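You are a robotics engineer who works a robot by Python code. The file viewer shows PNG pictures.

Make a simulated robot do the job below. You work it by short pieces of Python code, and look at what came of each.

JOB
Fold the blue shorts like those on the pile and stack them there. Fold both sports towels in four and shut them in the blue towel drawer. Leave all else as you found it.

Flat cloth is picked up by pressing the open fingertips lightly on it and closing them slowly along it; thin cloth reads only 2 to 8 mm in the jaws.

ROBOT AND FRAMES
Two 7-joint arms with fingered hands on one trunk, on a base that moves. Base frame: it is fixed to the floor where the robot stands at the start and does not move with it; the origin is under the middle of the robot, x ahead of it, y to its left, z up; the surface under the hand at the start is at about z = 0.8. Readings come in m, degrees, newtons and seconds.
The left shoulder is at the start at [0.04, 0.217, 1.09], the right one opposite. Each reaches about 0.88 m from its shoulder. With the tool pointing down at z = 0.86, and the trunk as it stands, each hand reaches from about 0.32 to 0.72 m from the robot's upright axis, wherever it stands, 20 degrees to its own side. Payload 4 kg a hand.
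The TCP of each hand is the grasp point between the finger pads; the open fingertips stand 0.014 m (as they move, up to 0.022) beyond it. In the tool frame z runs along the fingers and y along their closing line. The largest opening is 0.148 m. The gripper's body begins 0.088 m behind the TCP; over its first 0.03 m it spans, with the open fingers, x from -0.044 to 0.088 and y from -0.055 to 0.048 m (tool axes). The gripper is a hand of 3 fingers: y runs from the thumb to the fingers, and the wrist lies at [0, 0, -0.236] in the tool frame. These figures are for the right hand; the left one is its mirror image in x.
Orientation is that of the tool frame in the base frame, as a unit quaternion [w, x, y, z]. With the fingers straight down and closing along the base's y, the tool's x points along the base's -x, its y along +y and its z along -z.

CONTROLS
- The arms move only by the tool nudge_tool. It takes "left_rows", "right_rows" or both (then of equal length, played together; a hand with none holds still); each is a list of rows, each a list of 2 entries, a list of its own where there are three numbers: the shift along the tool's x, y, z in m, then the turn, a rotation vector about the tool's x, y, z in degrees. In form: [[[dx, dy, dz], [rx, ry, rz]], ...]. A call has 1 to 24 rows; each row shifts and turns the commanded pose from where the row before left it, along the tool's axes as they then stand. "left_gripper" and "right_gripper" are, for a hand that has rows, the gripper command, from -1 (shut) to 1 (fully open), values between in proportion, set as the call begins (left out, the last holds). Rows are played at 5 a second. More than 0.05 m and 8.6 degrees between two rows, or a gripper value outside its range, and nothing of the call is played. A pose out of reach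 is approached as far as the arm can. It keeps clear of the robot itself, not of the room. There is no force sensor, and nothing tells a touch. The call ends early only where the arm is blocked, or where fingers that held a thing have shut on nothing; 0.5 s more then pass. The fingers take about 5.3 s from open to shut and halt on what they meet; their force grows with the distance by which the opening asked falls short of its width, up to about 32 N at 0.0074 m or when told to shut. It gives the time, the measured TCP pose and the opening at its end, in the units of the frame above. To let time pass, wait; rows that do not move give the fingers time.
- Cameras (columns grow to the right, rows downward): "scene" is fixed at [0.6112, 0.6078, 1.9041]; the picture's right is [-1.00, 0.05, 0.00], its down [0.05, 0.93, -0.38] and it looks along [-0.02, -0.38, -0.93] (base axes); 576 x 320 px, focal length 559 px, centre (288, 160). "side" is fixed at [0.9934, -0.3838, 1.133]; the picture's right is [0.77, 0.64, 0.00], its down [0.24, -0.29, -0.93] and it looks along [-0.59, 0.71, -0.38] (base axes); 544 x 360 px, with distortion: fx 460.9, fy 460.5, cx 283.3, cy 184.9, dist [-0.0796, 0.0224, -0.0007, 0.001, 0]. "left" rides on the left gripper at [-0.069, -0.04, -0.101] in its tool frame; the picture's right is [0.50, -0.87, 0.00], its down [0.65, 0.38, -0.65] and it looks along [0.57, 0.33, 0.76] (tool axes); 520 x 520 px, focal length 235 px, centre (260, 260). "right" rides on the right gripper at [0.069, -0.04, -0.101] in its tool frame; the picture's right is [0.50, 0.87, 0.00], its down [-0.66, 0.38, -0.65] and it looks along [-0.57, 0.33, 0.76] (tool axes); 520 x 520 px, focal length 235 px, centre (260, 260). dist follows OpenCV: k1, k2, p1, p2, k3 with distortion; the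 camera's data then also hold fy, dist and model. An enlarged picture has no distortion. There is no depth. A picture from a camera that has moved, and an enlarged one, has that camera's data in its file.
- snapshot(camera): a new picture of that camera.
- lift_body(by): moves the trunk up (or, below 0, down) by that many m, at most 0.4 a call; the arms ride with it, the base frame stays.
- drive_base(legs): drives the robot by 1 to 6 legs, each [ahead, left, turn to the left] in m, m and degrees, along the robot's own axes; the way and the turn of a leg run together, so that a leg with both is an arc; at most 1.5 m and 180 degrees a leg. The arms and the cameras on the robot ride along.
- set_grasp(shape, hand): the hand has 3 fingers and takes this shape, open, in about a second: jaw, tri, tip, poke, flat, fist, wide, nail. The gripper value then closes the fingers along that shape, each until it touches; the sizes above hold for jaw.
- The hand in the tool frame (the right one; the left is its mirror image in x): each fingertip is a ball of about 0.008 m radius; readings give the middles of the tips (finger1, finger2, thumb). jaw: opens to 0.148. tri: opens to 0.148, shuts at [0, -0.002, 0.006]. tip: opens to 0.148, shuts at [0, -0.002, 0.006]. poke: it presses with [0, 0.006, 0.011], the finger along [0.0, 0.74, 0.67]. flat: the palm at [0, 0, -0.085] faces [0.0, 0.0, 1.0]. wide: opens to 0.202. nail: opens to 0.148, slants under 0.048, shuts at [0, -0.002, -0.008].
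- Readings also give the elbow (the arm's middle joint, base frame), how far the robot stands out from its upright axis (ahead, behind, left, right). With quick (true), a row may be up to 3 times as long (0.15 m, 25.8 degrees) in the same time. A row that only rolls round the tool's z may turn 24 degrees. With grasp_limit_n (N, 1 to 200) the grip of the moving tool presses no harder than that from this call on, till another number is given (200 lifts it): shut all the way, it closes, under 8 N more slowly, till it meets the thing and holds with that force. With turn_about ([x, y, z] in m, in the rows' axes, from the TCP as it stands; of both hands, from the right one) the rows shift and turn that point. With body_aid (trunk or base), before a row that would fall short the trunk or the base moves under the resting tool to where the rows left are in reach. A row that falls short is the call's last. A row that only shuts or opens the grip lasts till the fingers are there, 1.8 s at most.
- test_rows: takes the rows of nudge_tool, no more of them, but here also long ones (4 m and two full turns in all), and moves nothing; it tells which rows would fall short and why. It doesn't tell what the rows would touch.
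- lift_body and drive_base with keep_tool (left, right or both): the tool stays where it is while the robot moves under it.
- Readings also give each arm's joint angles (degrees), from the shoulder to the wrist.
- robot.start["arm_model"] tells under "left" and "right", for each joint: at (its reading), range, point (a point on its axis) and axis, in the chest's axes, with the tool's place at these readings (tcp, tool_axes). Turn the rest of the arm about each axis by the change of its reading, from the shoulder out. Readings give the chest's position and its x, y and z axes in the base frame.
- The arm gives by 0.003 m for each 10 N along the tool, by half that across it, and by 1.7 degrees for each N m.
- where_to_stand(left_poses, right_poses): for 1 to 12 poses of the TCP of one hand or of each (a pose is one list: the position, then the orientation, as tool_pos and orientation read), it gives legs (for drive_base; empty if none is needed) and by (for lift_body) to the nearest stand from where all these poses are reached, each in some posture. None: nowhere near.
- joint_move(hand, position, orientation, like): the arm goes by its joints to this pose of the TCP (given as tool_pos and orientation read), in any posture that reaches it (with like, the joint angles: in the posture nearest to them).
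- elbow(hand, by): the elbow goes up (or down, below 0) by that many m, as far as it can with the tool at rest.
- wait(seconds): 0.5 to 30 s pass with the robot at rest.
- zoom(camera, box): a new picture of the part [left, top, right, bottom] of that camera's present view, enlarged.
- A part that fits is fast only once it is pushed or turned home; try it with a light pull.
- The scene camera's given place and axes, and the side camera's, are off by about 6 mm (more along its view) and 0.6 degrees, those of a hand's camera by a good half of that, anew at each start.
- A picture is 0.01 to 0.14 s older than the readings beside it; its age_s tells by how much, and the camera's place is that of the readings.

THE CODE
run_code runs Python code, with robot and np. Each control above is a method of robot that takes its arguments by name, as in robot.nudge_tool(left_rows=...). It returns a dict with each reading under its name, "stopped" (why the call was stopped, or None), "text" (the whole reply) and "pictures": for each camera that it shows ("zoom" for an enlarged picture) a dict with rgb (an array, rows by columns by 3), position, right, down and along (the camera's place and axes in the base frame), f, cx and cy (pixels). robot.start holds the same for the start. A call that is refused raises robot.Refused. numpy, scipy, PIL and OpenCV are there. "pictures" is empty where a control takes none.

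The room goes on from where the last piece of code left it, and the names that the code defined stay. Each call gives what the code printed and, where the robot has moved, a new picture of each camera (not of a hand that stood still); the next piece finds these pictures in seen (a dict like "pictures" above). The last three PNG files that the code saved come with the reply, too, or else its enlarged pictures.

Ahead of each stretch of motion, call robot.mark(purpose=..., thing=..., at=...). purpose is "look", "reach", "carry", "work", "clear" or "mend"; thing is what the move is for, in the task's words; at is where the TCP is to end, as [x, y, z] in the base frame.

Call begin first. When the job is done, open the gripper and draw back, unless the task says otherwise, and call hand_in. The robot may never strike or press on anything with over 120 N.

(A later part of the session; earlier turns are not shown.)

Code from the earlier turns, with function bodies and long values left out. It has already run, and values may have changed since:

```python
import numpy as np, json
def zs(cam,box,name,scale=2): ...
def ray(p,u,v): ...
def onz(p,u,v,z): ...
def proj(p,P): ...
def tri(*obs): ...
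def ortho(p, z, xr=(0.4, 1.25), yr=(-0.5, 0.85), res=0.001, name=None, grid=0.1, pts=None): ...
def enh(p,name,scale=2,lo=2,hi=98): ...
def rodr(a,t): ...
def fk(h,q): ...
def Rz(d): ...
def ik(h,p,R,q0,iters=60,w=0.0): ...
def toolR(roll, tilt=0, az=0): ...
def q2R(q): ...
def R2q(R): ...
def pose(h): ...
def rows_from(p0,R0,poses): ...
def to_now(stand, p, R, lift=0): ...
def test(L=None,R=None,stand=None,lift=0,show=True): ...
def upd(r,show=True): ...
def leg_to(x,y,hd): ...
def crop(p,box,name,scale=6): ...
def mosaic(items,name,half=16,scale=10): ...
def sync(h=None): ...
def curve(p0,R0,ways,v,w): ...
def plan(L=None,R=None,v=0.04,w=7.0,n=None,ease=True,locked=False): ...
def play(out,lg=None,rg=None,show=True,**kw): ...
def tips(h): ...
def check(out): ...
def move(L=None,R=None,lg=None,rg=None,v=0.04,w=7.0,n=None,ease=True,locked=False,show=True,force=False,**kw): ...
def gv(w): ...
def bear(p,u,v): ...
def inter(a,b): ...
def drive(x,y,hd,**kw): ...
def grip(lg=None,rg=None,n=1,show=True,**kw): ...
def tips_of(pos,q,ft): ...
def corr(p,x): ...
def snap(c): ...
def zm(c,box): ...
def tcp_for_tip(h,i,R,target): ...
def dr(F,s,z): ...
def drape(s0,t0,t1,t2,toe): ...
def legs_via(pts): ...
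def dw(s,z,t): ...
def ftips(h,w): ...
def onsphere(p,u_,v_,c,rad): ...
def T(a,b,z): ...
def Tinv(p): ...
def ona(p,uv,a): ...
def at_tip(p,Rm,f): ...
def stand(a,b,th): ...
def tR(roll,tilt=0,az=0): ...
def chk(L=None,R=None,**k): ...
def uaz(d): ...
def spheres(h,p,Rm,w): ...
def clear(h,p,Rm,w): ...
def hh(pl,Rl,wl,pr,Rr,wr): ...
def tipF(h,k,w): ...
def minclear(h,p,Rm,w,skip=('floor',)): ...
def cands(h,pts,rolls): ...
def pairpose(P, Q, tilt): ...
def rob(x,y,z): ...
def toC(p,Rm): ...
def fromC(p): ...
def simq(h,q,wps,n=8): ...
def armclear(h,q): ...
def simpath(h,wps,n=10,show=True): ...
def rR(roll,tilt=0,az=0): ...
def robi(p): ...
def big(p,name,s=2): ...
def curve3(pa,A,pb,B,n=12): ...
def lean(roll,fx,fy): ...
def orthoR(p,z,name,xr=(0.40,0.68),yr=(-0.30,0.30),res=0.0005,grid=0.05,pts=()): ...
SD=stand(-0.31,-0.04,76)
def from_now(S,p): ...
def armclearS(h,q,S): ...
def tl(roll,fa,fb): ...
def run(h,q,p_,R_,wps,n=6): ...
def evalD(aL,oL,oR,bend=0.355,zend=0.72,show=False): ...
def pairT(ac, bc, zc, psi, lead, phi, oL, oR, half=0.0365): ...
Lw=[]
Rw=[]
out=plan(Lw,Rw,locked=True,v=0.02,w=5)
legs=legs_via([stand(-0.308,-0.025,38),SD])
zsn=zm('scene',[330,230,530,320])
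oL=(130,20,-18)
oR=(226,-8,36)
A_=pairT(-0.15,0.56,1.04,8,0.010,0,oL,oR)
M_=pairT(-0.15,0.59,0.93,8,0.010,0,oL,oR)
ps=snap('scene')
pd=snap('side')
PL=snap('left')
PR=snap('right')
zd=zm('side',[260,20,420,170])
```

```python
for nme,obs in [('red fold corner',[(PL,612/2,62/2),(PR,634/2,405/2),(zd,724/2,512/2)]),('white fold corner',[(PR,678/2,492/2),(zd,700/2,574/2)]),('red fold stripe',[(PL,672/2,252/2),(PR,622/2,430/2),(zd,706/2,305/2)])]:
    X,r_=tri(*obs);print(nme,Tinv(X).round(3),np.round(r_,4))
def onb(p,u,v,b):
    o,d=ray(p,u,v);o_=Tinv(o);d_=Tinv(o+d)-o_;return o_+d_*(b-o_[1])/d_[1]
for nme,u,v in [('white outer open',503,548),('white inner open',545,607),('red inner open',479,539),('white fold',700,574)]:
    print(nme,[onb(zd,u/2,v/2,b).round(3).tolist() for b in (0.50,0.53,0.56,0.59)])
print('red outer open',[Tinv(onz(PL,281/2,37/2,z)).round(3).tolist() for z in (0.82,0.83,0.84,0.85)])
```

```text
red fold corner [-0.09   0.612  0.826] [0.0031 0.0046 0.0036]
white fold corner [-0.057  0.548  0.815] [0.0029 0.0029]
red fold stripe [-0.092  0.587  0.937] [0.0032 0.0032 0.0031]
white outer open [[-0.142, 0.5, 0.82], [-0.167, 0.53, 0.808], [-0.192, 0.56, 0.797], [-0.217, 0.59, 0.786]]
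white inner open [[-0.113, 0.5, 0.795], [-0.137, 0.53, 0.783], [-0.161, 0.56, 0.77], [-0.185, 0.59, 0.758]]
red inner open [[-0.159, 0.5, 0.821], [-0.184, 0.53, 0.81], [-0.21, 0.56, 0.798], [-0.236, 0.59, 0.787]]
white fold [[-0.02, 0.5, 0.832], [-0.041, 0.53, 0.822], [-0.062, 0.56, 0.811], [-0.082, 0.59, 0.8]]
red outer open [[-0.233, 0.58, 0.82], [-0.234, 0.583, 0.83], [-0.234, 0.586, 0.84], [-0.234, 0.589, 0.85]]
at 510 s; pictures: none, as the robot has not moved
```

```python
DR=[(-0.168,0.578,0.975,0,(130,25,-16),(226,-6,42)),
    (-0.172,0.606,0.945,0,(130,28,-9),(226,-4,46)),
    (-0.172,0.600,0.912,5,(130,28,-9),(226,-4,46)),
    (-0.168,0.555,0.868,18,(130,26,-14),(226,-4,44)),
    (-0.160,0.485,0.805,35,(130,23,-12),(226,-6,36)),
    (-0.152,0.415,0.755,60,(130,20,-8),(226,-8,22)),
    (-0.146,0.375,0.738,75,(130,20,-6),(226,-8,10)),
    (-0.143,0.350,0.728,85,(130,20,-6),(226,-8,0))]
PW=[pairT(a,b,z,8,0.010,phi,oL_,oR_) for a,b,z,phi,oL_,oR_ in DR]
print(simpath('left',[w_[0] for w_ in PW]),simpath('right',[w_[1] for w_ in PW]))
for w_ in PW: print(hh(*w_[0],0.008,*w_[1],0.016),minclear('left',*w_[0],0.01),minclear('right',*w_[1],0.016))
print(clear('left',*PW[-1][0],0.04),clear('right',*PW[-1][1],0.04),hh(*PW[-1][0],0.04,*PW[-1][1],0.04))
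```

```text
left [94.0, 14.0, -78.0, 46.0, -105.0, 111.0, -29.0] 0.0001 elbow [-0.483, 0.415, 1.119]
   left [90.0, 17.0, -75.0, 51.0, -107.0, 101.0, -26.0] 0.0003 elbow [-0.5, 0.417, 1.096]
   left [86.0, 18.0, -75.0, 55.0, -108.0, 97.0, -23.0] 0.0002 elbow [-0.509, 0.416, 1.073]
   left [81.0, 20.0, -75.0, 63.0, -108.0, 96.0, -17.0] 0.0002 elbow [-0.522, 0.413, 1.041]
   left [74.0, 24.0, -76.0, 83.0, -116.0, 89.0, 1.0] 0.0 elbow [-0.546, 0.403, 0.997]
   left [68.0, 24.0, -80.0, 99.0, -128.0, 87.0, 18.0] 0.0 elbow [-0.549, 0.393, 0.965]
   left [66.0, 23.0, -83.0, 107.0, -136.0, 87.0, 28.0] 0.0003 elbow [-0.545, 0.387, 0.949]
   left [64.0, 22.0, -84.0, 111.0, -140.0, 87.0, 32.0] 0.0001 elbow [-0.541, 0.383, 0.939]
  min clear {'table': 0.242, 'front': 0.116, 'near': 0.139, 'far': 0.216, 'wall': 0.776}
   right [90.0, 26.0, -77.0, 96.0, -141.0, 84.0, -20.0] 0.0003 elbow [0.124, 0.252, 1.091]
   right [86.0, 24.0, -78.0, 93.0, -148.0, 78.0, -17.0] 0.0001 elbow [0.111, 0.259, 1.066]
   right [82.0, 25.0, -79.0, 95.0, -151.0, 77.0, -14.0] 0.0001 elbow [0.115, 0.255, 1.044]
   right [78.0, 29.0, -81.0, 105.0, -157.0, 79.0, -9.0] 0.0002 elbow [0.136, 0.235, 1.021]
   right [73.0, 34.0, -84.0, 114.0, -156.0, 81.0, -7.0] 0.0001 elbow [0.16, 0.207, 0.995]
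   right [71.0, 37.0, -87.0, 117.0, -147.0, 85.0, -10.0] 0.0001 elbow [0.171, 0.192, 0.986]
   right [72.0, 36.0, -89.0, 115.0, -138.0, 90.0, -14.0] 0.0002 elbow [0.169, 0.196, 0.99]
   right [73.0, 34.0, -91.0, 110.0, -131.0, 94.0, -19.0] 0.0002 elbow [0.161, 0.205, 0.993]
  min clear {'table': 0.118, 'front': 0.221, 'near': 0.148, 'far': 0.293, 'wall': 0.614}
0.116 0.118
(0.028, 'dip', 'dip') 0.187 0.203
(0.028, 'dip', 'dip') 0.157 0.166
(0.028, 'dip', 'dip') 0.126 0.137
(0.029, 'dip', 'dip') 0.088 0.12
(0.027, 'dip', 'dip') 0.037 0.072
(0.019, 'kn', 'kn') 0.027 0.054
(0.008, 'kn', 'kn') 0.029 0.029
(0.002, 'kn', 'kn') 0.016 0.011
{'table': '0.147 kn', 'front': '0.025 base', 'near': '0.009 kn', 'far': '0.193 cam', 'floor': '0.039 tip'} {'table': '0.043 base', 'front': '0.126 kn', 'near': '0.005 kn', 'far': '0.198 cam', 'floor': '0.046 tip'} (-0.005, 'kn', 'kn')
at 510 s; pictures: none, as the robot has not moved
```

```python
robot.mark(purpose='carry',thing='red sports towel, laid in the blue towel drawer',at=T(-0.143,0.35,0.728).tolist())
move([w_[0] for w_ in PW[:5]],[w_[1] for w_ in PW[:5]],locked=True,v=0.014,w=4)
ps=snap('scene');pd=snap('side');PL=snap('left');PR=snap('right');big(PL,'b.png');big(PR,'c.png')
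zsn=zm('scene',[320,220,500,320]);big(zsn,'a.png',2)
```

```text
stopped None t 514.7 base [0.1658, -0.0105, 70.7] chest z 1.0872
  left [0.3283, 0.5055, 0.8003] z [ 0.4  -0.19 -0.9 ] w 0.0076 q [73.2, 23.7, -75.5, 84.5, -116.3, 89.5, 1.6] elb [-0.031, 0.456, 0.995]
  right [0.402, 0.4925, 0.8092] z [-0.12  0.58 -0.8 ] w 0.0144 q [73.1, 34.6, -84.3, 114.9, -156.4, 81.3, -6.2] elb [0.655, 0.187, 0.998]
  err left [ 0.4  0.2 -0.6] deg 0.3 tips [[0.3217, 0.5068, 0.7901], [0.3318, 0.4889, 0.7996], [0.3356, 0.5105, 0.7968]]
  err right [0.5 0.1 0.1] deg 0.1 tips [[0.404, 0.4944, 0.8024], [0.3906, 0.479, 0.7986], [0.3923, 0.5016, 0.8126]]
at 515 s; pictures: scene, right, left, side, b.png, c.png, a.png
```

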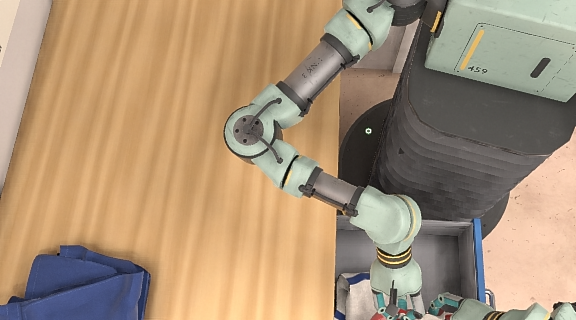

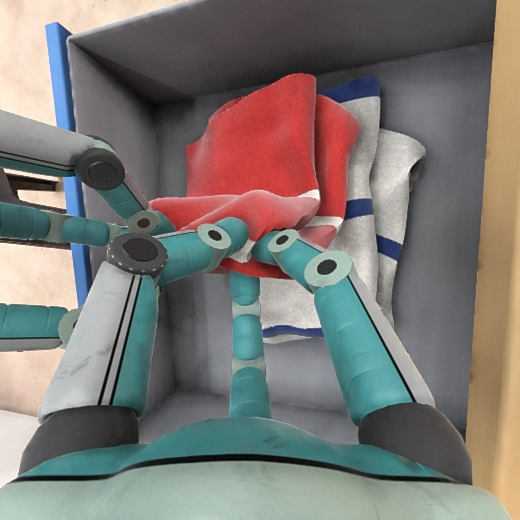

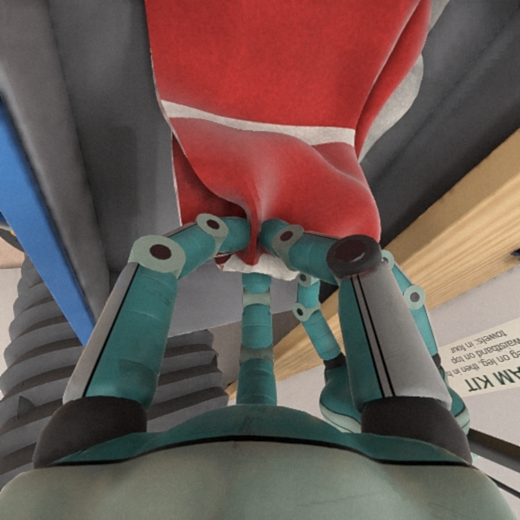

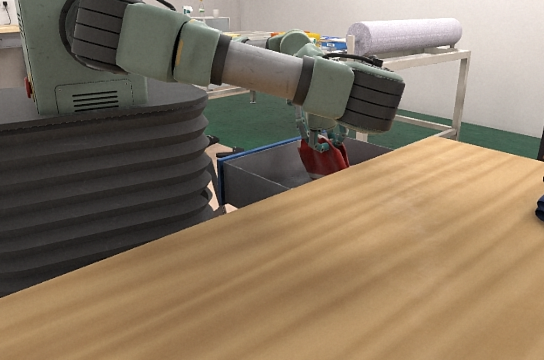

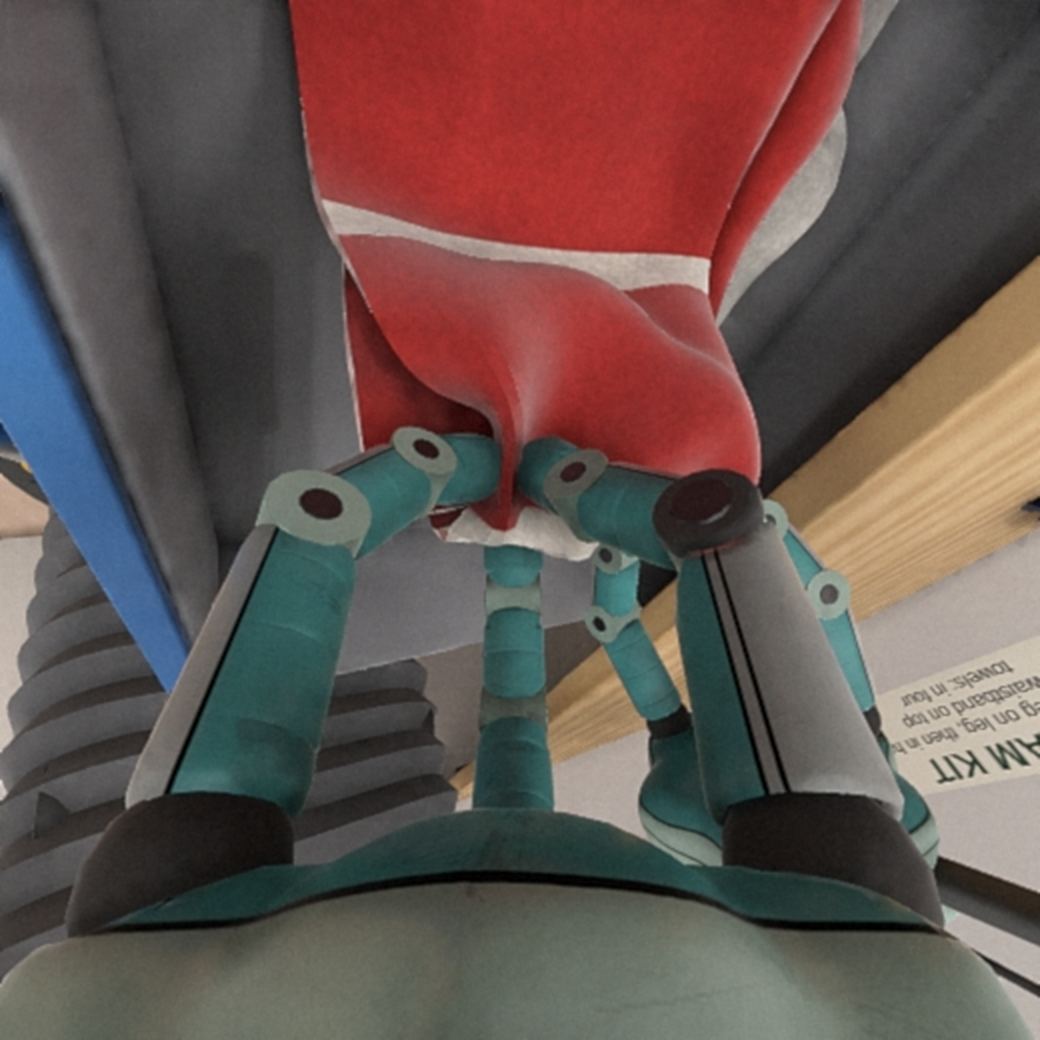

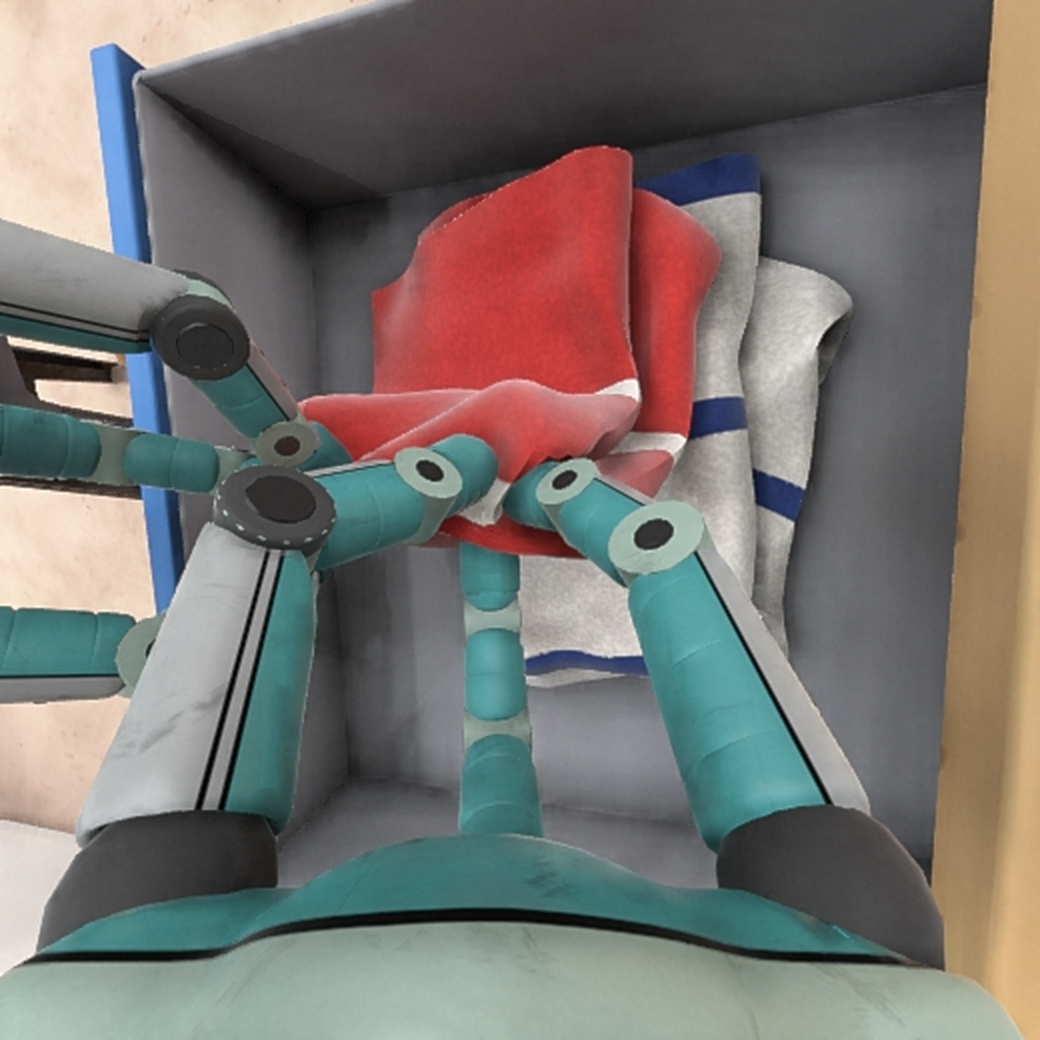

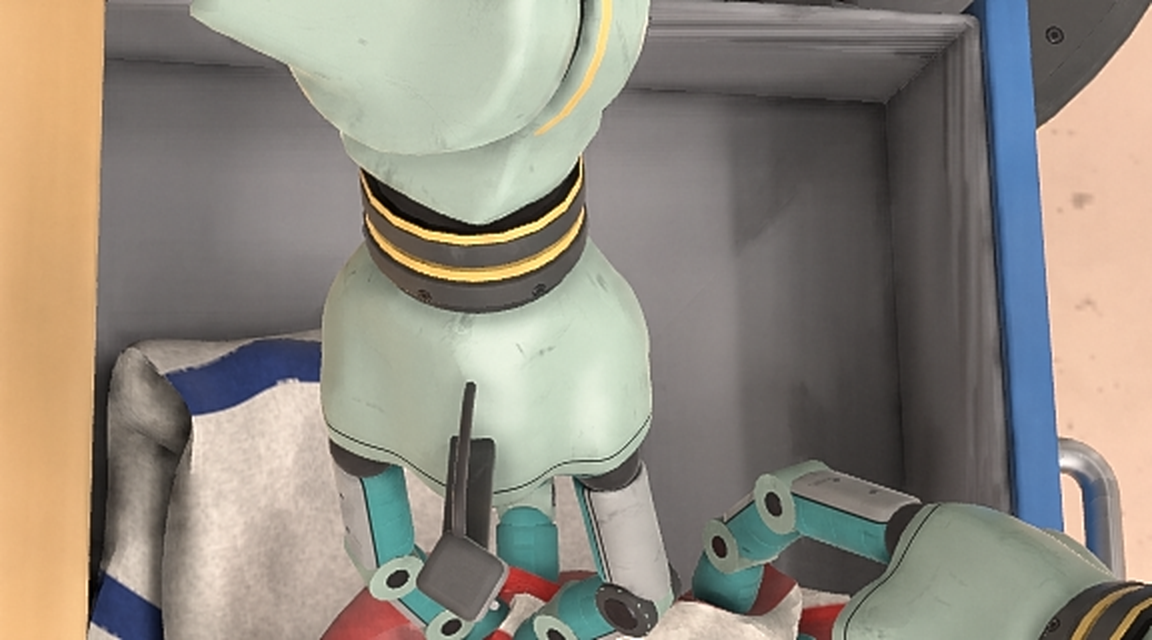

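```python
zr=zm('right',[170,50,440,320]);big(zr,'a.png',2)
print('cam',Tinv(PR['position']).round(3))
for nme,u,v,z in [('top fold corner',630,152,0.72),('top open corner',373,292,0.675),('bottom end',715,250,0.70),('bottom end2',650,195,0.70),('bottom stripe',680,442,0.72),('top stripe',635,390,0.735),('wt bottom end',850,300,0.685),('wt bottom stripe',800,500,0.675),('wt top corner',757,155,0.68),('wt top stripe',742,413,0.69)]:
    print(nme,Tinv(onz(PR,u/2,v/2,z)).round(3))
zd=zm('side',[280,125,370,185]);big(zd,'b.png',2)
```

```text
cam [-0.091  0.491  0.934]
top fold corner [-0.093  0.619  0.72 ]
top open corner [-0.239  0.596  0.675]
bottom end [-0.057  0.584  0.7  ]
bottom end2 [-0.084  0.611  0.7  ]
bottom stripe [-0.073  0.5    0.72 ]
top stripe [-0.091  0.521  0.735]
wt bottom end [0.002 0.561 0.685]
wt bottom stripe [-0.012  0.471  0.675]
wt top corner [-0.036  0.631  0.68 ]
wt top stripe [-0.043  0.514  0.69 ]
at 515 s; pictures: a.png, b.png
```

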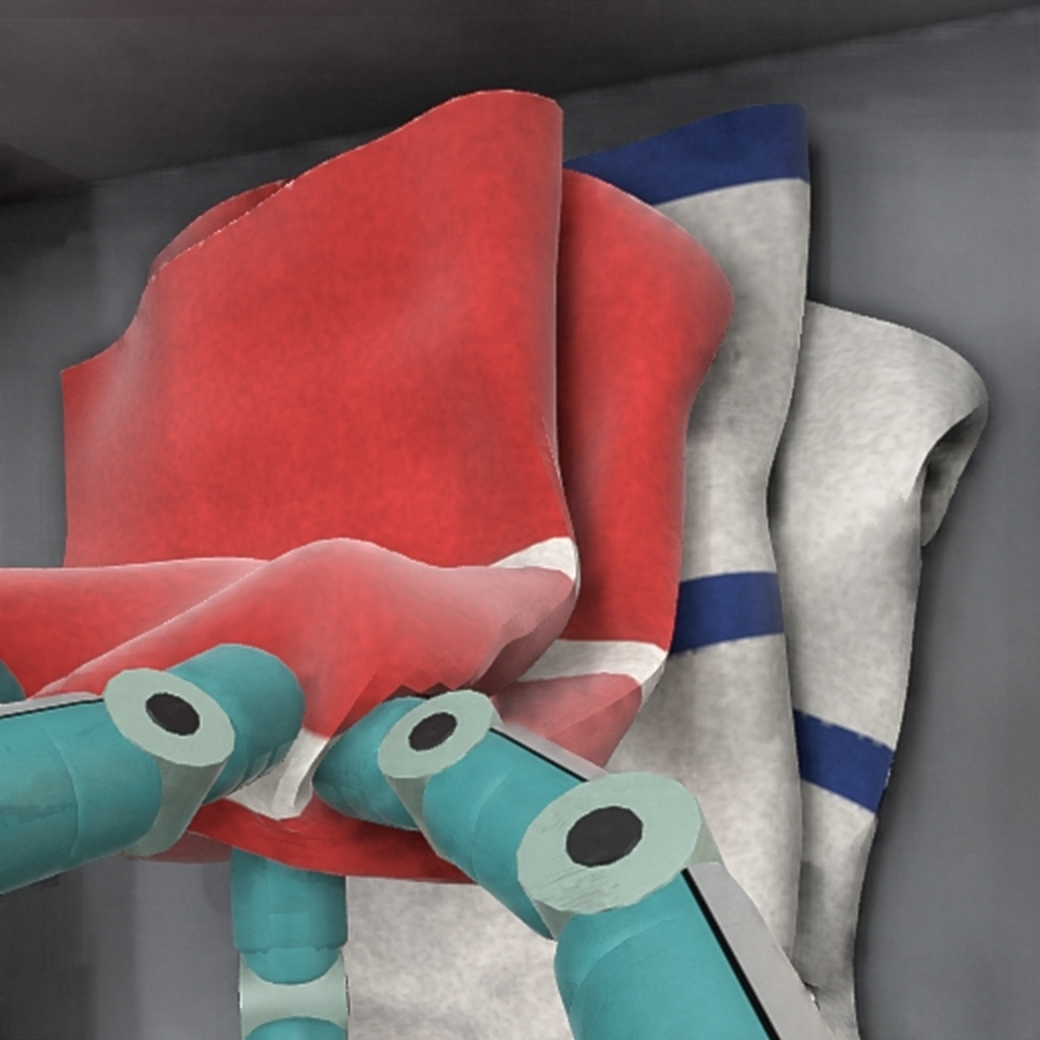

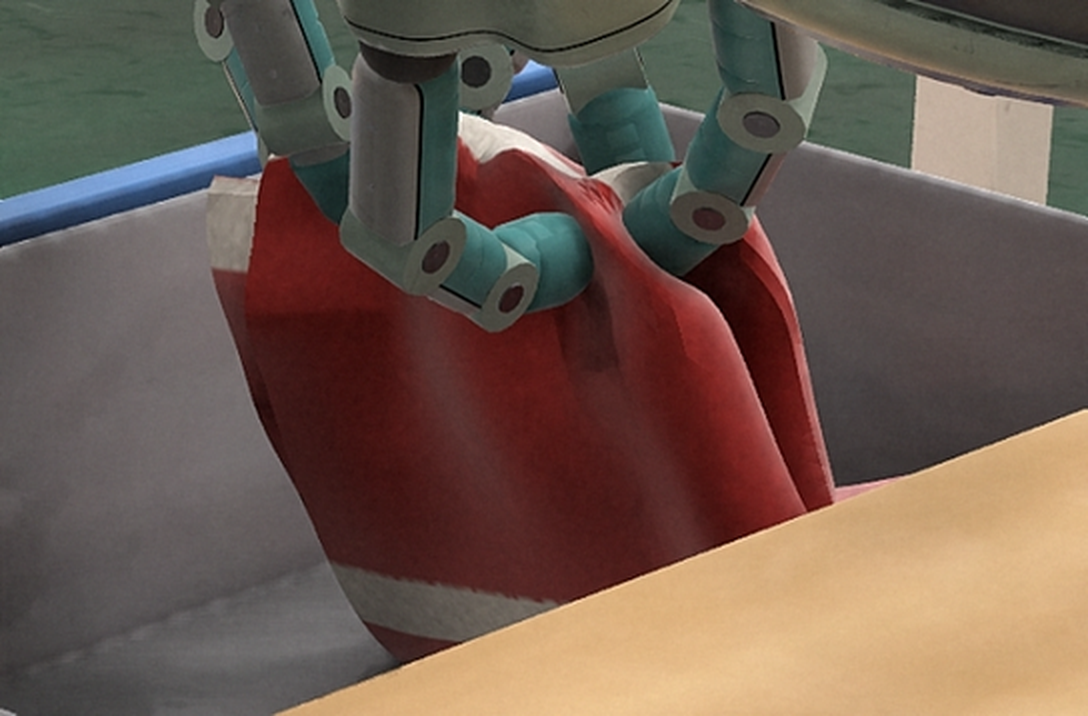

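```python
DR=[(-0.158,0.425,0.785,50,(131,22,-13),(222,-8,28)),
    (-0.156,0.375,0.775,65,(132,21,-14),(216,-10,18)),
    (-0.155,0.350,0.775,70,(132,21,-14),(214,-10,14))]
PW=[pairT(a,b,z,5,0.010,phi,oL_,oR_) for a,b,z,phi,oL_,oR_ in DR]
c1=simpath('left',[w_[0] for w_ in PW]);c2=simpath('right',[w_[1] for w_ in PW])
mm=[(hh(*w_[0],0.008,*w_[1],0.016)[0],minclear('left',*w_[0],0.01),minclear('right',*w_[1],0.016)) for w_ in PW];print(mm,[Tinv(x[0]).round(3) for x in PW[-1]])
assert c1>0.05 and c2>0.05 and np.min(mm)>0.008
move([w_[0] for w_ in PW],[w_[1] for w_ in PW],locked=True,v=0.012,w=4)
ps=snap('scene');pd=snap('side');PL=snap('left');PR=snap('right');big(PL,'b.png');big(PR,'c.png')
zsn=zm('scene',[320,220,500,320]);big(zsn,'a.png',2)
```

```text
left [70.0, 25.0, -77.0, 94.0, -119.0, 89.0, 8.0] 0.0002 elbow [-0.554, 0.396, 0.977]
   left [68.0, 25.0, -78.0, 103.0, -123.0, 89.0, 18.0] 0.0002 elbow [-0.557, 0.39, 0.963]
   left [67.0, 25.0, -78.0, 108.0, -125.0, 90.0, 23.0] 0.0001 elbow [-0.558, 0.388, 0.958]
  min clear {'table': 0.277, 'front': 0.153, 'near': 0.191, 'far': 0.217, 'wall': 0.779}
   right [71.0, 37.0, -85.0, 121.0, -154.0, 88.0, 0.0] 0.0001 elbow [0.172, 0.192, 0.989]
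   right [70.0, 39.0, -83.0, 124.0, -146.0, 92.0, 3.0] 0.0001 elbow [0.179, 0.182, 0.987]
   right [70.0, 39.0, -83.0, 126.0, -144.0, 95.0, 5.0] 0.0 elbow [0.182, 0.18, 0.989]
  min clear {'table': 0.119, 'front': 0.24, 'near': 0.17, 'far': 0.322, 'wall': 0.606}
[(0.026, 0.027, 0.06), (0.023, 0.026, 0.037), (0.02, 0.027, 0.027)] [array([-0.192,  0.354,  0.773]), array([-0.118,  0.346,  0.777])]
stopped None t 518.1 base [0.1658, -0.0105, 70.7] chest z 1.0872
  left [0.3196, 0.3719, 0.7724] z [ 0.35 -0.24 -0.9 ] w 0.0076 q [66.9, 25.0, -78.3, 109.2, -125.1, 89.1, 23.9] elb [-0.043, 0.444, 0.959]
  right [0.393, 0.3566, 0.7763] z [-0.17  0.24 -0.96] w 0.014 q [70.2, 39.6, -82.7, 126.8, -143.6, 95.9, 4.7] elb [0.674, 0.158, 0.99]
  err left [ 0.2  0.5 -0.9] deg 0.2 tips [[0.3111, 0.3724, 0.7624], [0.3225, 0.3551, 0.7723], [0.3269, 0.3764, 0.7684]]
  err right [ 0.8 -0.2 -0.4] deg 0.2 tips [[0.394, 0.3553, 0.7691], [0.3783, 0.3432, 0.7718], [0.3857, 0.3682, 0.7766]]
at 518 s; pictures: scene, right, left, side, b.png, c.png, a.png
```

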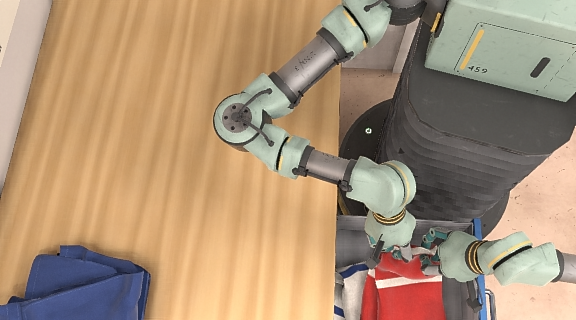

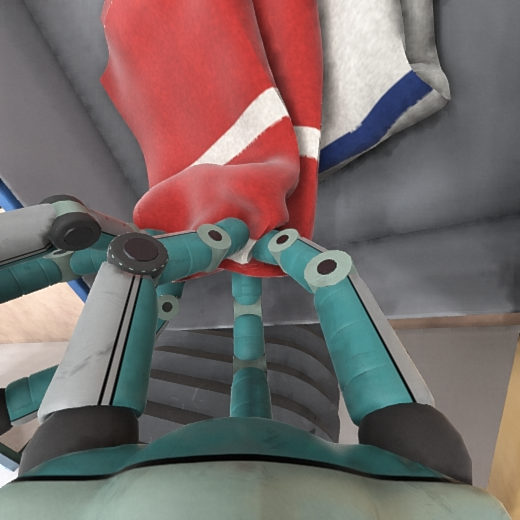

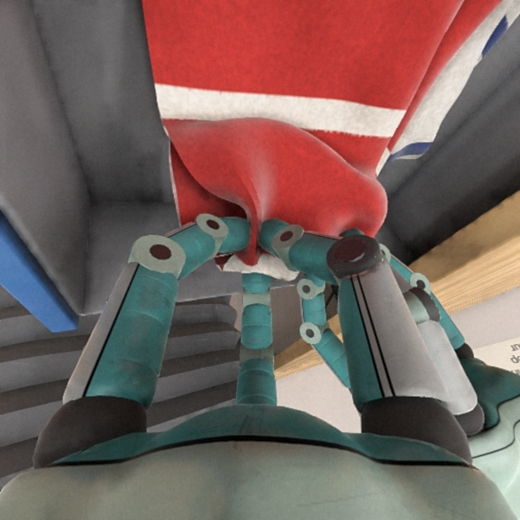

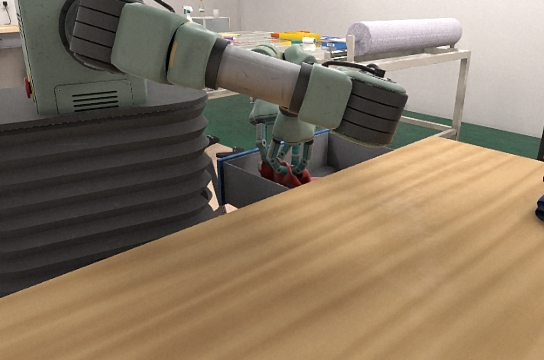

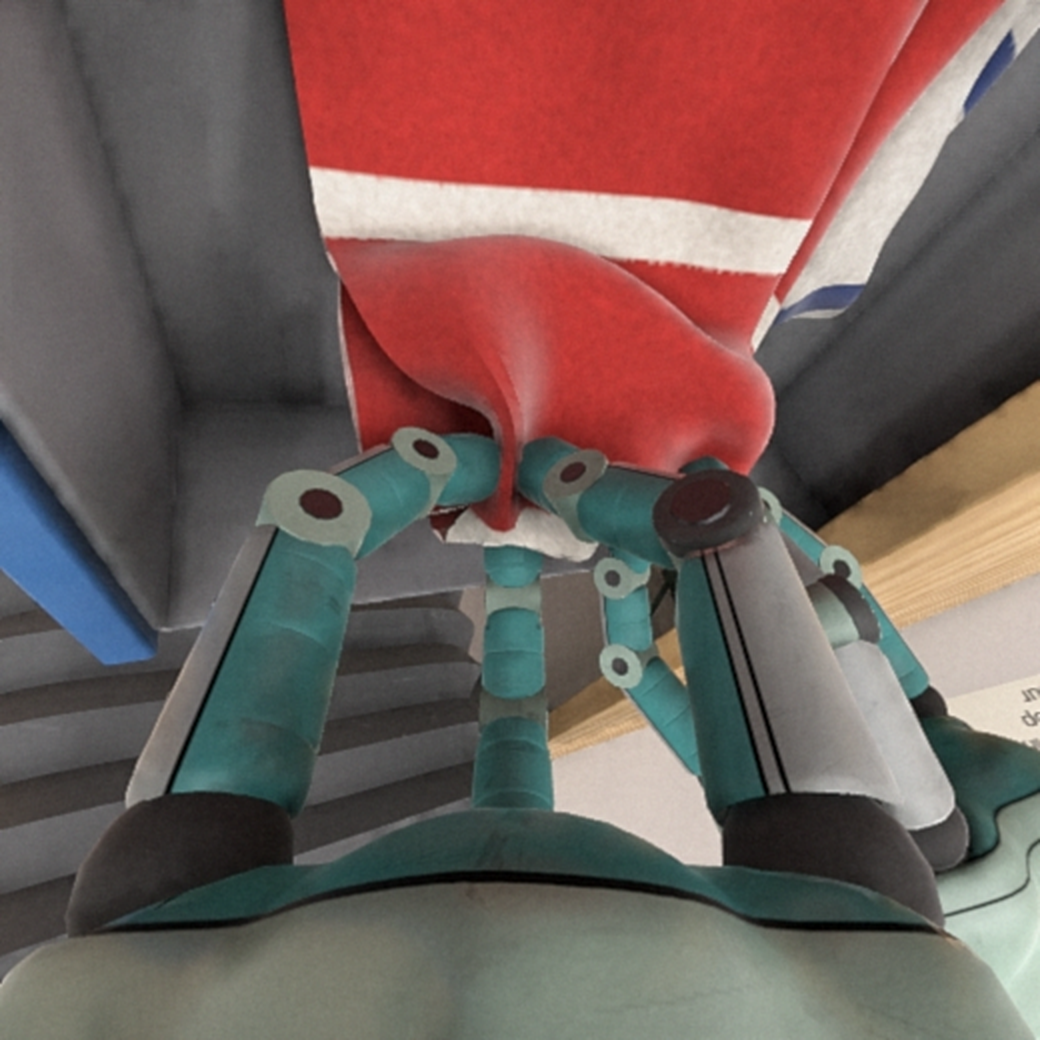

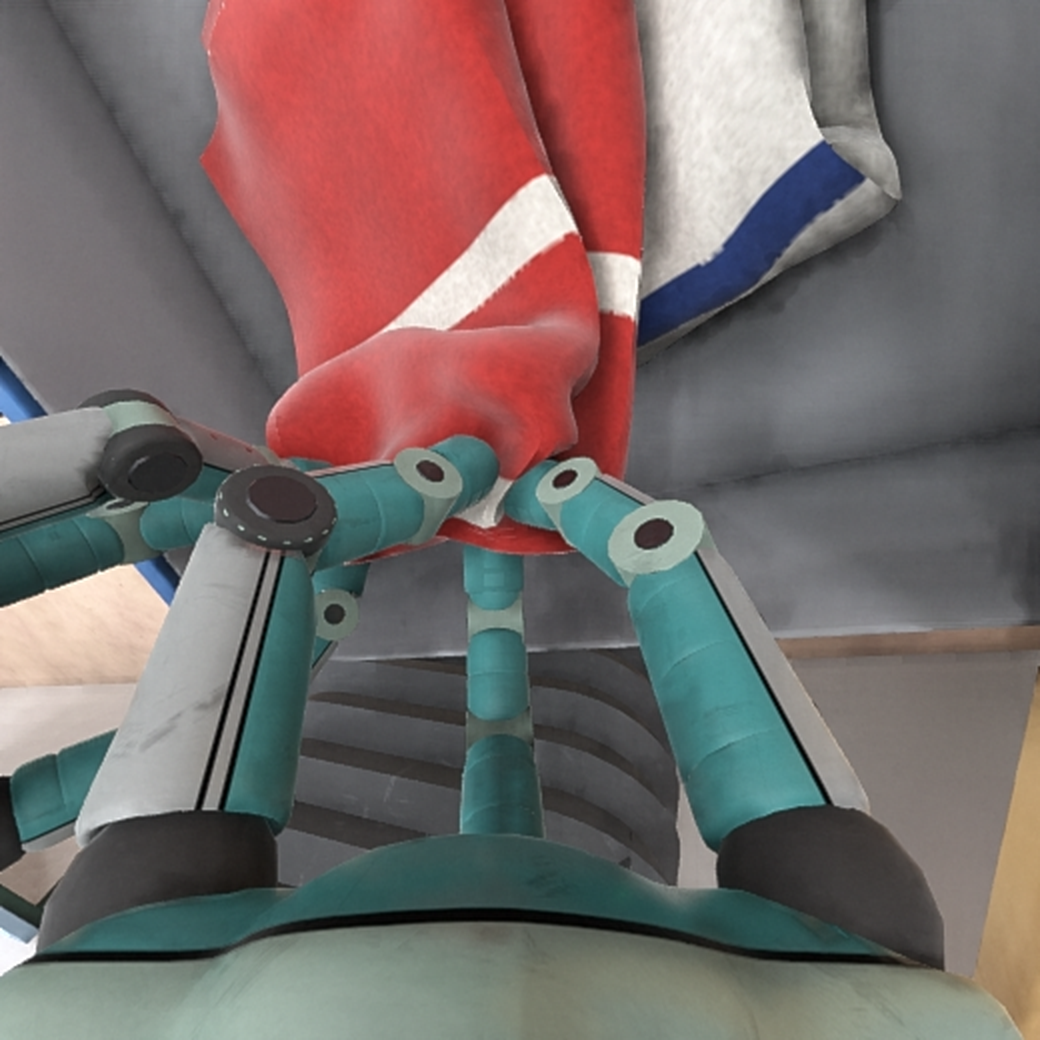

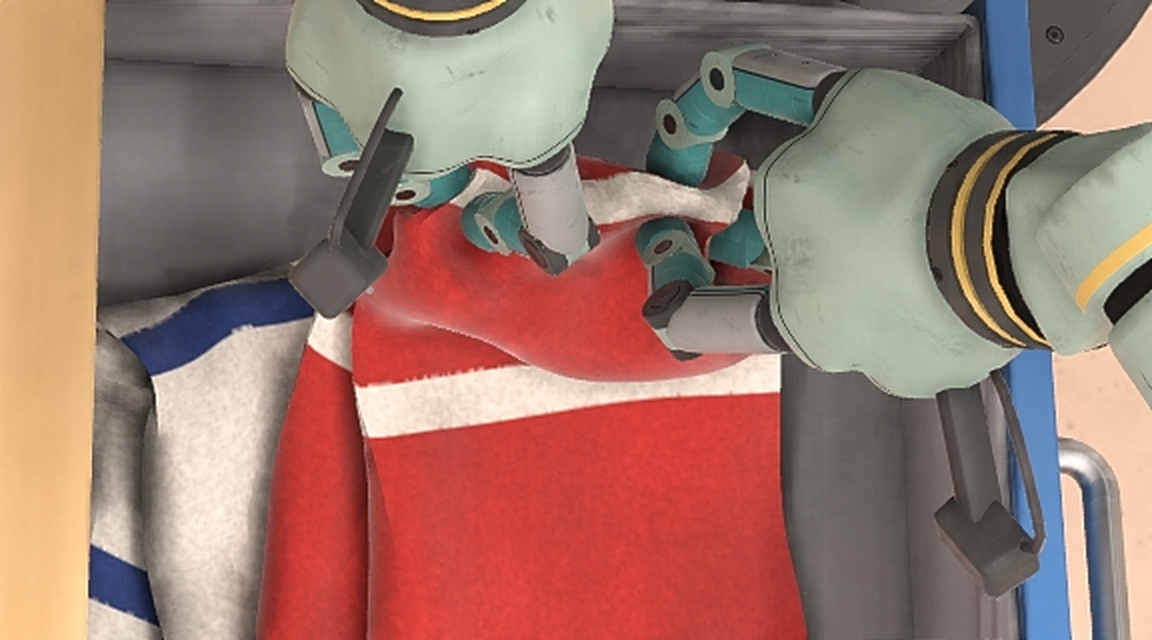

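```python
for nme,obs in [('top stripe +a far edge',[(PR,548/2,175/2),(PL,812/2,218/2),(zsn,370/2,437/2)]),('top stripe +a near edge',[(PR,578/2,233/2),(zsn,357/2,386/2),(PL,782/2,272/2)]),('top stripe -a far',[(PL,311/2,168/2),(zsn,779/2,393/2)]),('bottom stripe far',[(PR,641/2,260/2),(zsn,307/2,345/2)]),('wt stripe',[(PR,825/2,141/2),(zsn,152/2,376/2)])]:
    X,r_=tri(*obs);print(nme,Tinv(X).round(3),np.round(r_,4))
print('open corner',Tinv(onz(PR,201/2,160/2,0.672)).round(3),'end edge',Tinv(onz(PR,205/2,40/2,0.69)).round(3))
print(Tinv(onz(zsn,262/2,630/2,0.70)).round(3),Tinv(onz(zsn,370/2,630/2,0.715)).round(3),Tinv(onz(zsn,805/2,630/2,0.675)).round(3))
```

```text
top stripe +a far edge [-0.097  0.418  0.721] [0.0016 0.0016 0.0028]
top stripe +a near edge [-0.092  0.402  0.721] [0.0016 0.0026 0.0015]
top stripe -a far [-0.237  0.387  0.684] [0.0007 0.0007]
bottom stripe far [-0.076  0.389  0.728] [0.002 0.002]
wt stripe [-0.026  0.399  0.708] [0.0018 0.0018]
open corner [-0.249  0.486  0.672] end edge [-0.207  0.504  0.69 ]
[-0.063  0.476  0.7  ] [-0.096  0.476  0.715] [-0.245  0.462  0.675]
at 518 s; pictures: none, as the robot has not moved
```

```python
UP=[(-0.155,0.41,0.855,35,(132,22,-10),(218,-8,22)),
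    (-0.155,0.50,0.975,0,(132,25,2),(222,-7,30)),
    (-0.155,0.60,1.045,0,(132,27,16),(224,-6,38)),
    (-0.155,0.685,1.04,0,(132,28,27),(224,-6,42)),
    (-0.155,0.70,0.985,0,(132,28,27),(224,-6,42))]
DN=[(-0.155,0.65,0.925,5,(132,28,10),(224,-6,44)),
    (-0.154,0.59,0.868,25,(131,26,-8),(224,-6,44)),
    (-0.153,0.535,0.812,45,(131,23,-14),(224,-6,42)),
    (-0.152,0.485,0.768,60,(131,21,-14),(222,-8,38)),
    (-0.151,0.44,0.742,75,(131,20,-14),(220,-8,32))]
PU=[pairT(a,b,z,5,0.010,phi,oL_,oR_) for a,b,z,phi,oL_,oR_ in UP];PD=[pairT(a,b,z,5,0.010,phi,oL_,oR_) for a,b,z,phi,oL_,oR_ in DN]
c1=simpath('left',[w_[0] for w_ in PU+PD]);c2=simpath('right',[w_[1] for w_ in PU+PD])
for w_ in PU+PD: print(hh(*w_[0],0.008,*w_[1],0.016),minclear('left',*w_[0],0.01),minclear('right',*w_[1],0.016))
r=chk([w_[0] for w_ in PU+PD],[w_[1] for w_ in PU+PD],locked=True,v=0.03,w=4)
```

```text
left [77.0, 25.0, -75.0, 102.0, -119.0, 94.0, 16.0] 0.0003 elbow [-0.555, 0.406, 1.018]
   left [91.0, 24.0, -74.0, 91.0, -119.0, 98.0, 8.0] 0.0 elbow [-0.548, 0.413, 1.103]
   left [98.0, 21.0, -75.0, 75.0, -123.0, 94.0, -3.0] 0.0 elbow [-0.526, 0.41, 1.148]
   left [96.0, 17.0, -75.0, 62.0, -128.0, 83.0, -8.0] 0.0 elbow [-0.5, 0.412, 1.136]
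   left [91.0, 16.0, -75.0, 60.0, -129.0, 78.0, -8.0] 0.0001 elbow [-0.497, 0.415, 1.102]
   left [87.0, 16.0, -74.0, 57.0, -119.0, 85.0, -15.0] 0.0001 elbow [-0.498, 0.415, 1.078]
   left [83.0, 15.0, -75.0, 52.0, -110.0, 95.0, -25.0] 0.0001 elbow [-0.486, 0.413, 1.052]
   left [77.0, 16.0, -76.0, 61.0, -111.0, 95.0, -18.0] 0.0002 elbow [-0.5, 0.408, 1.015]
   left [71.0, 19.0, -77.0, 75.0, -115.0, 91.0, -7.0] 0.0 elbow [-0.52, 0.4, 0.982]
   left [68.0, 21.0, -78.0, 85.0, -119.0, 88.0, 2.0] 0.0003 elbow [-0.533, 0.391, 0.96]
  min clear {'table': 0.254, 'front': 0.123, 'near': 0.2, 'far': 0.179, 'wall': 0.78}
   right [80.0, 37.0, -80.0, 122.0, -141.0, 98.0, -1.0] 0.0002 elbow [0.173, 0.205, 1.04]
   right [93.0, 30.0, -76.0, 105.0, -135.0, 98.0, -15.0] 0.0 elbow [0.145, 0.234, 1.112]
   right [98.0, 21.0, -75.0, 83.0, -134.0, 92.0, -28.0] 0.0001 elbow [0.098, 0.262, 1.143]
   right [96.0, 11.0, -73.0, 58.0, -133.0, 81.0, -38.0] 0.0001 elbow [0.04, 0.291, 1.134]
   right [91.0, 10.0, -73.0, 56.0, -134.0, 75.0, -37.0] 0.0001 elbow [0.034, 0.296, 1.1]
   right [83.0, 20.0, -75.0, 79.0, -144.0, 74.0, -22.0] 0.0 elbow [0.089, 0.27, 1.051]
   right [76.0, 27.0, -78.0, 97.0, -154.0, 76.0, -11.0] 0.0 elbow [0.126, 0.239, 1.012]
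   right [71.0, 32.0, -81.0, 107.0, -161.0, 77.0, -4.0] 0.0003 elbow [0.147, 0.213, 0.983]
   right [70.0, 36.0, -89.0, 113.0, -161.0, 73.0, 6.0] 0.0006 elbow [0.165, 0.194, 0.979]
   right [68.0, 37.0, -90.0, 117.0, -160.0, 77.0, 8.0] 0.0 elbow [0.172, 0.183, 0.972]
  min clear {'table': 0.099, 'front': 0.209, 'near': 0.118, 'far': 0.291, 'wall': 0.607}
(0.025, 'kn', 'kn') 0.086 0.098
(0.022, 'kn', 'kn') 0.194 0.194
(0.019, 'kn', 'kn') 0.257 0.257
(0.017, 'kn', 'kn') 0.251 0.252
(0.017, 'kn', 'kn') 0.199 0.201
(0.027, 'dip', 'dip') 0.134 0.14
(0.03, 'dip', 'dip') 0.09 0.106
(0.029, 'dip', 'dip') 0.048 0.068
(0.028, 'dip', 'dip') 0.028 0.052
(0.025, 'dip', 'dip') 0.026 0.046
34 every row is in reach
at 518 s; pictures: scene, side
```

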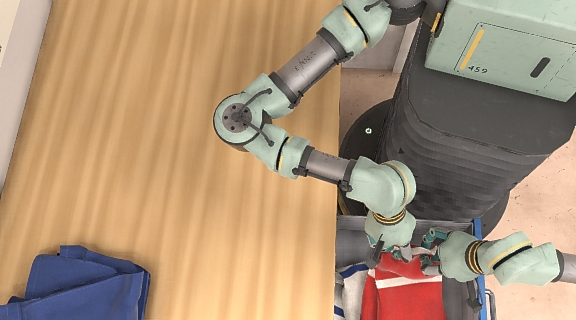

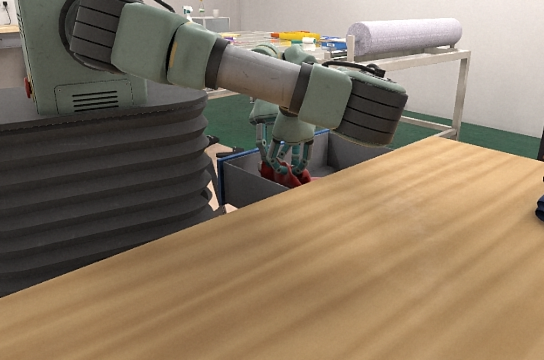

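```python
robot.mark(purpose='mend',thing='red sports towel (lay it again, farther from the near wall)',at=T(-0.151,0.385,0.722).tolist())
move([w_[0] for w_ in PU],[w_[1] for w_ in PU],locked=True,v=0.028,w=4)
ps=snap('scene');pd=snap('side');PL=snap('left');PR=snap('right');big(PL,'b.png');big(PR,'c.png')
zd=zm('side',[290,40,430,170]);big(zd,'a.png',2)
```

```text
stopped None t 522.7 base [0.1658, -0.0105, 70.7] chest z 1.0889
  left [0.3553, 0.7198, 0.9794] z [ 0.46  0.43 -0.78] w 0.0079 q [91.4, 17.0, -75.9, 61.8, -128.9, 77.7, -6.5] elb [0.016, 0.465, 1.106]
  right [0.4284, 0.7058, 0.9902] z [-0.09  0.67 -0.74] w 0.014 q [90.7, 11.5, -73.4, 58.8, -134.6, 75.9, -35.7] elb [0.543, 0.288, 1.103]
  err left [-0.1  1.  -0.6] deg 0.3 tips [[0.3486, 0.7263, 0.9715], [0.3616, 0.7092, 0.972], [0.3636, 0.7277, 0.9802]]
  err right [0.2 0.1 0.2] deg 0.1 tips [[0.4304, 0.7083, 0.9835], [0.4156, 0.695, 0.9785], [0.4196, 0.7152, 0.9948]]
at 524 s; pictures: scene, right, left, side, b.png, c.png, a.png
```

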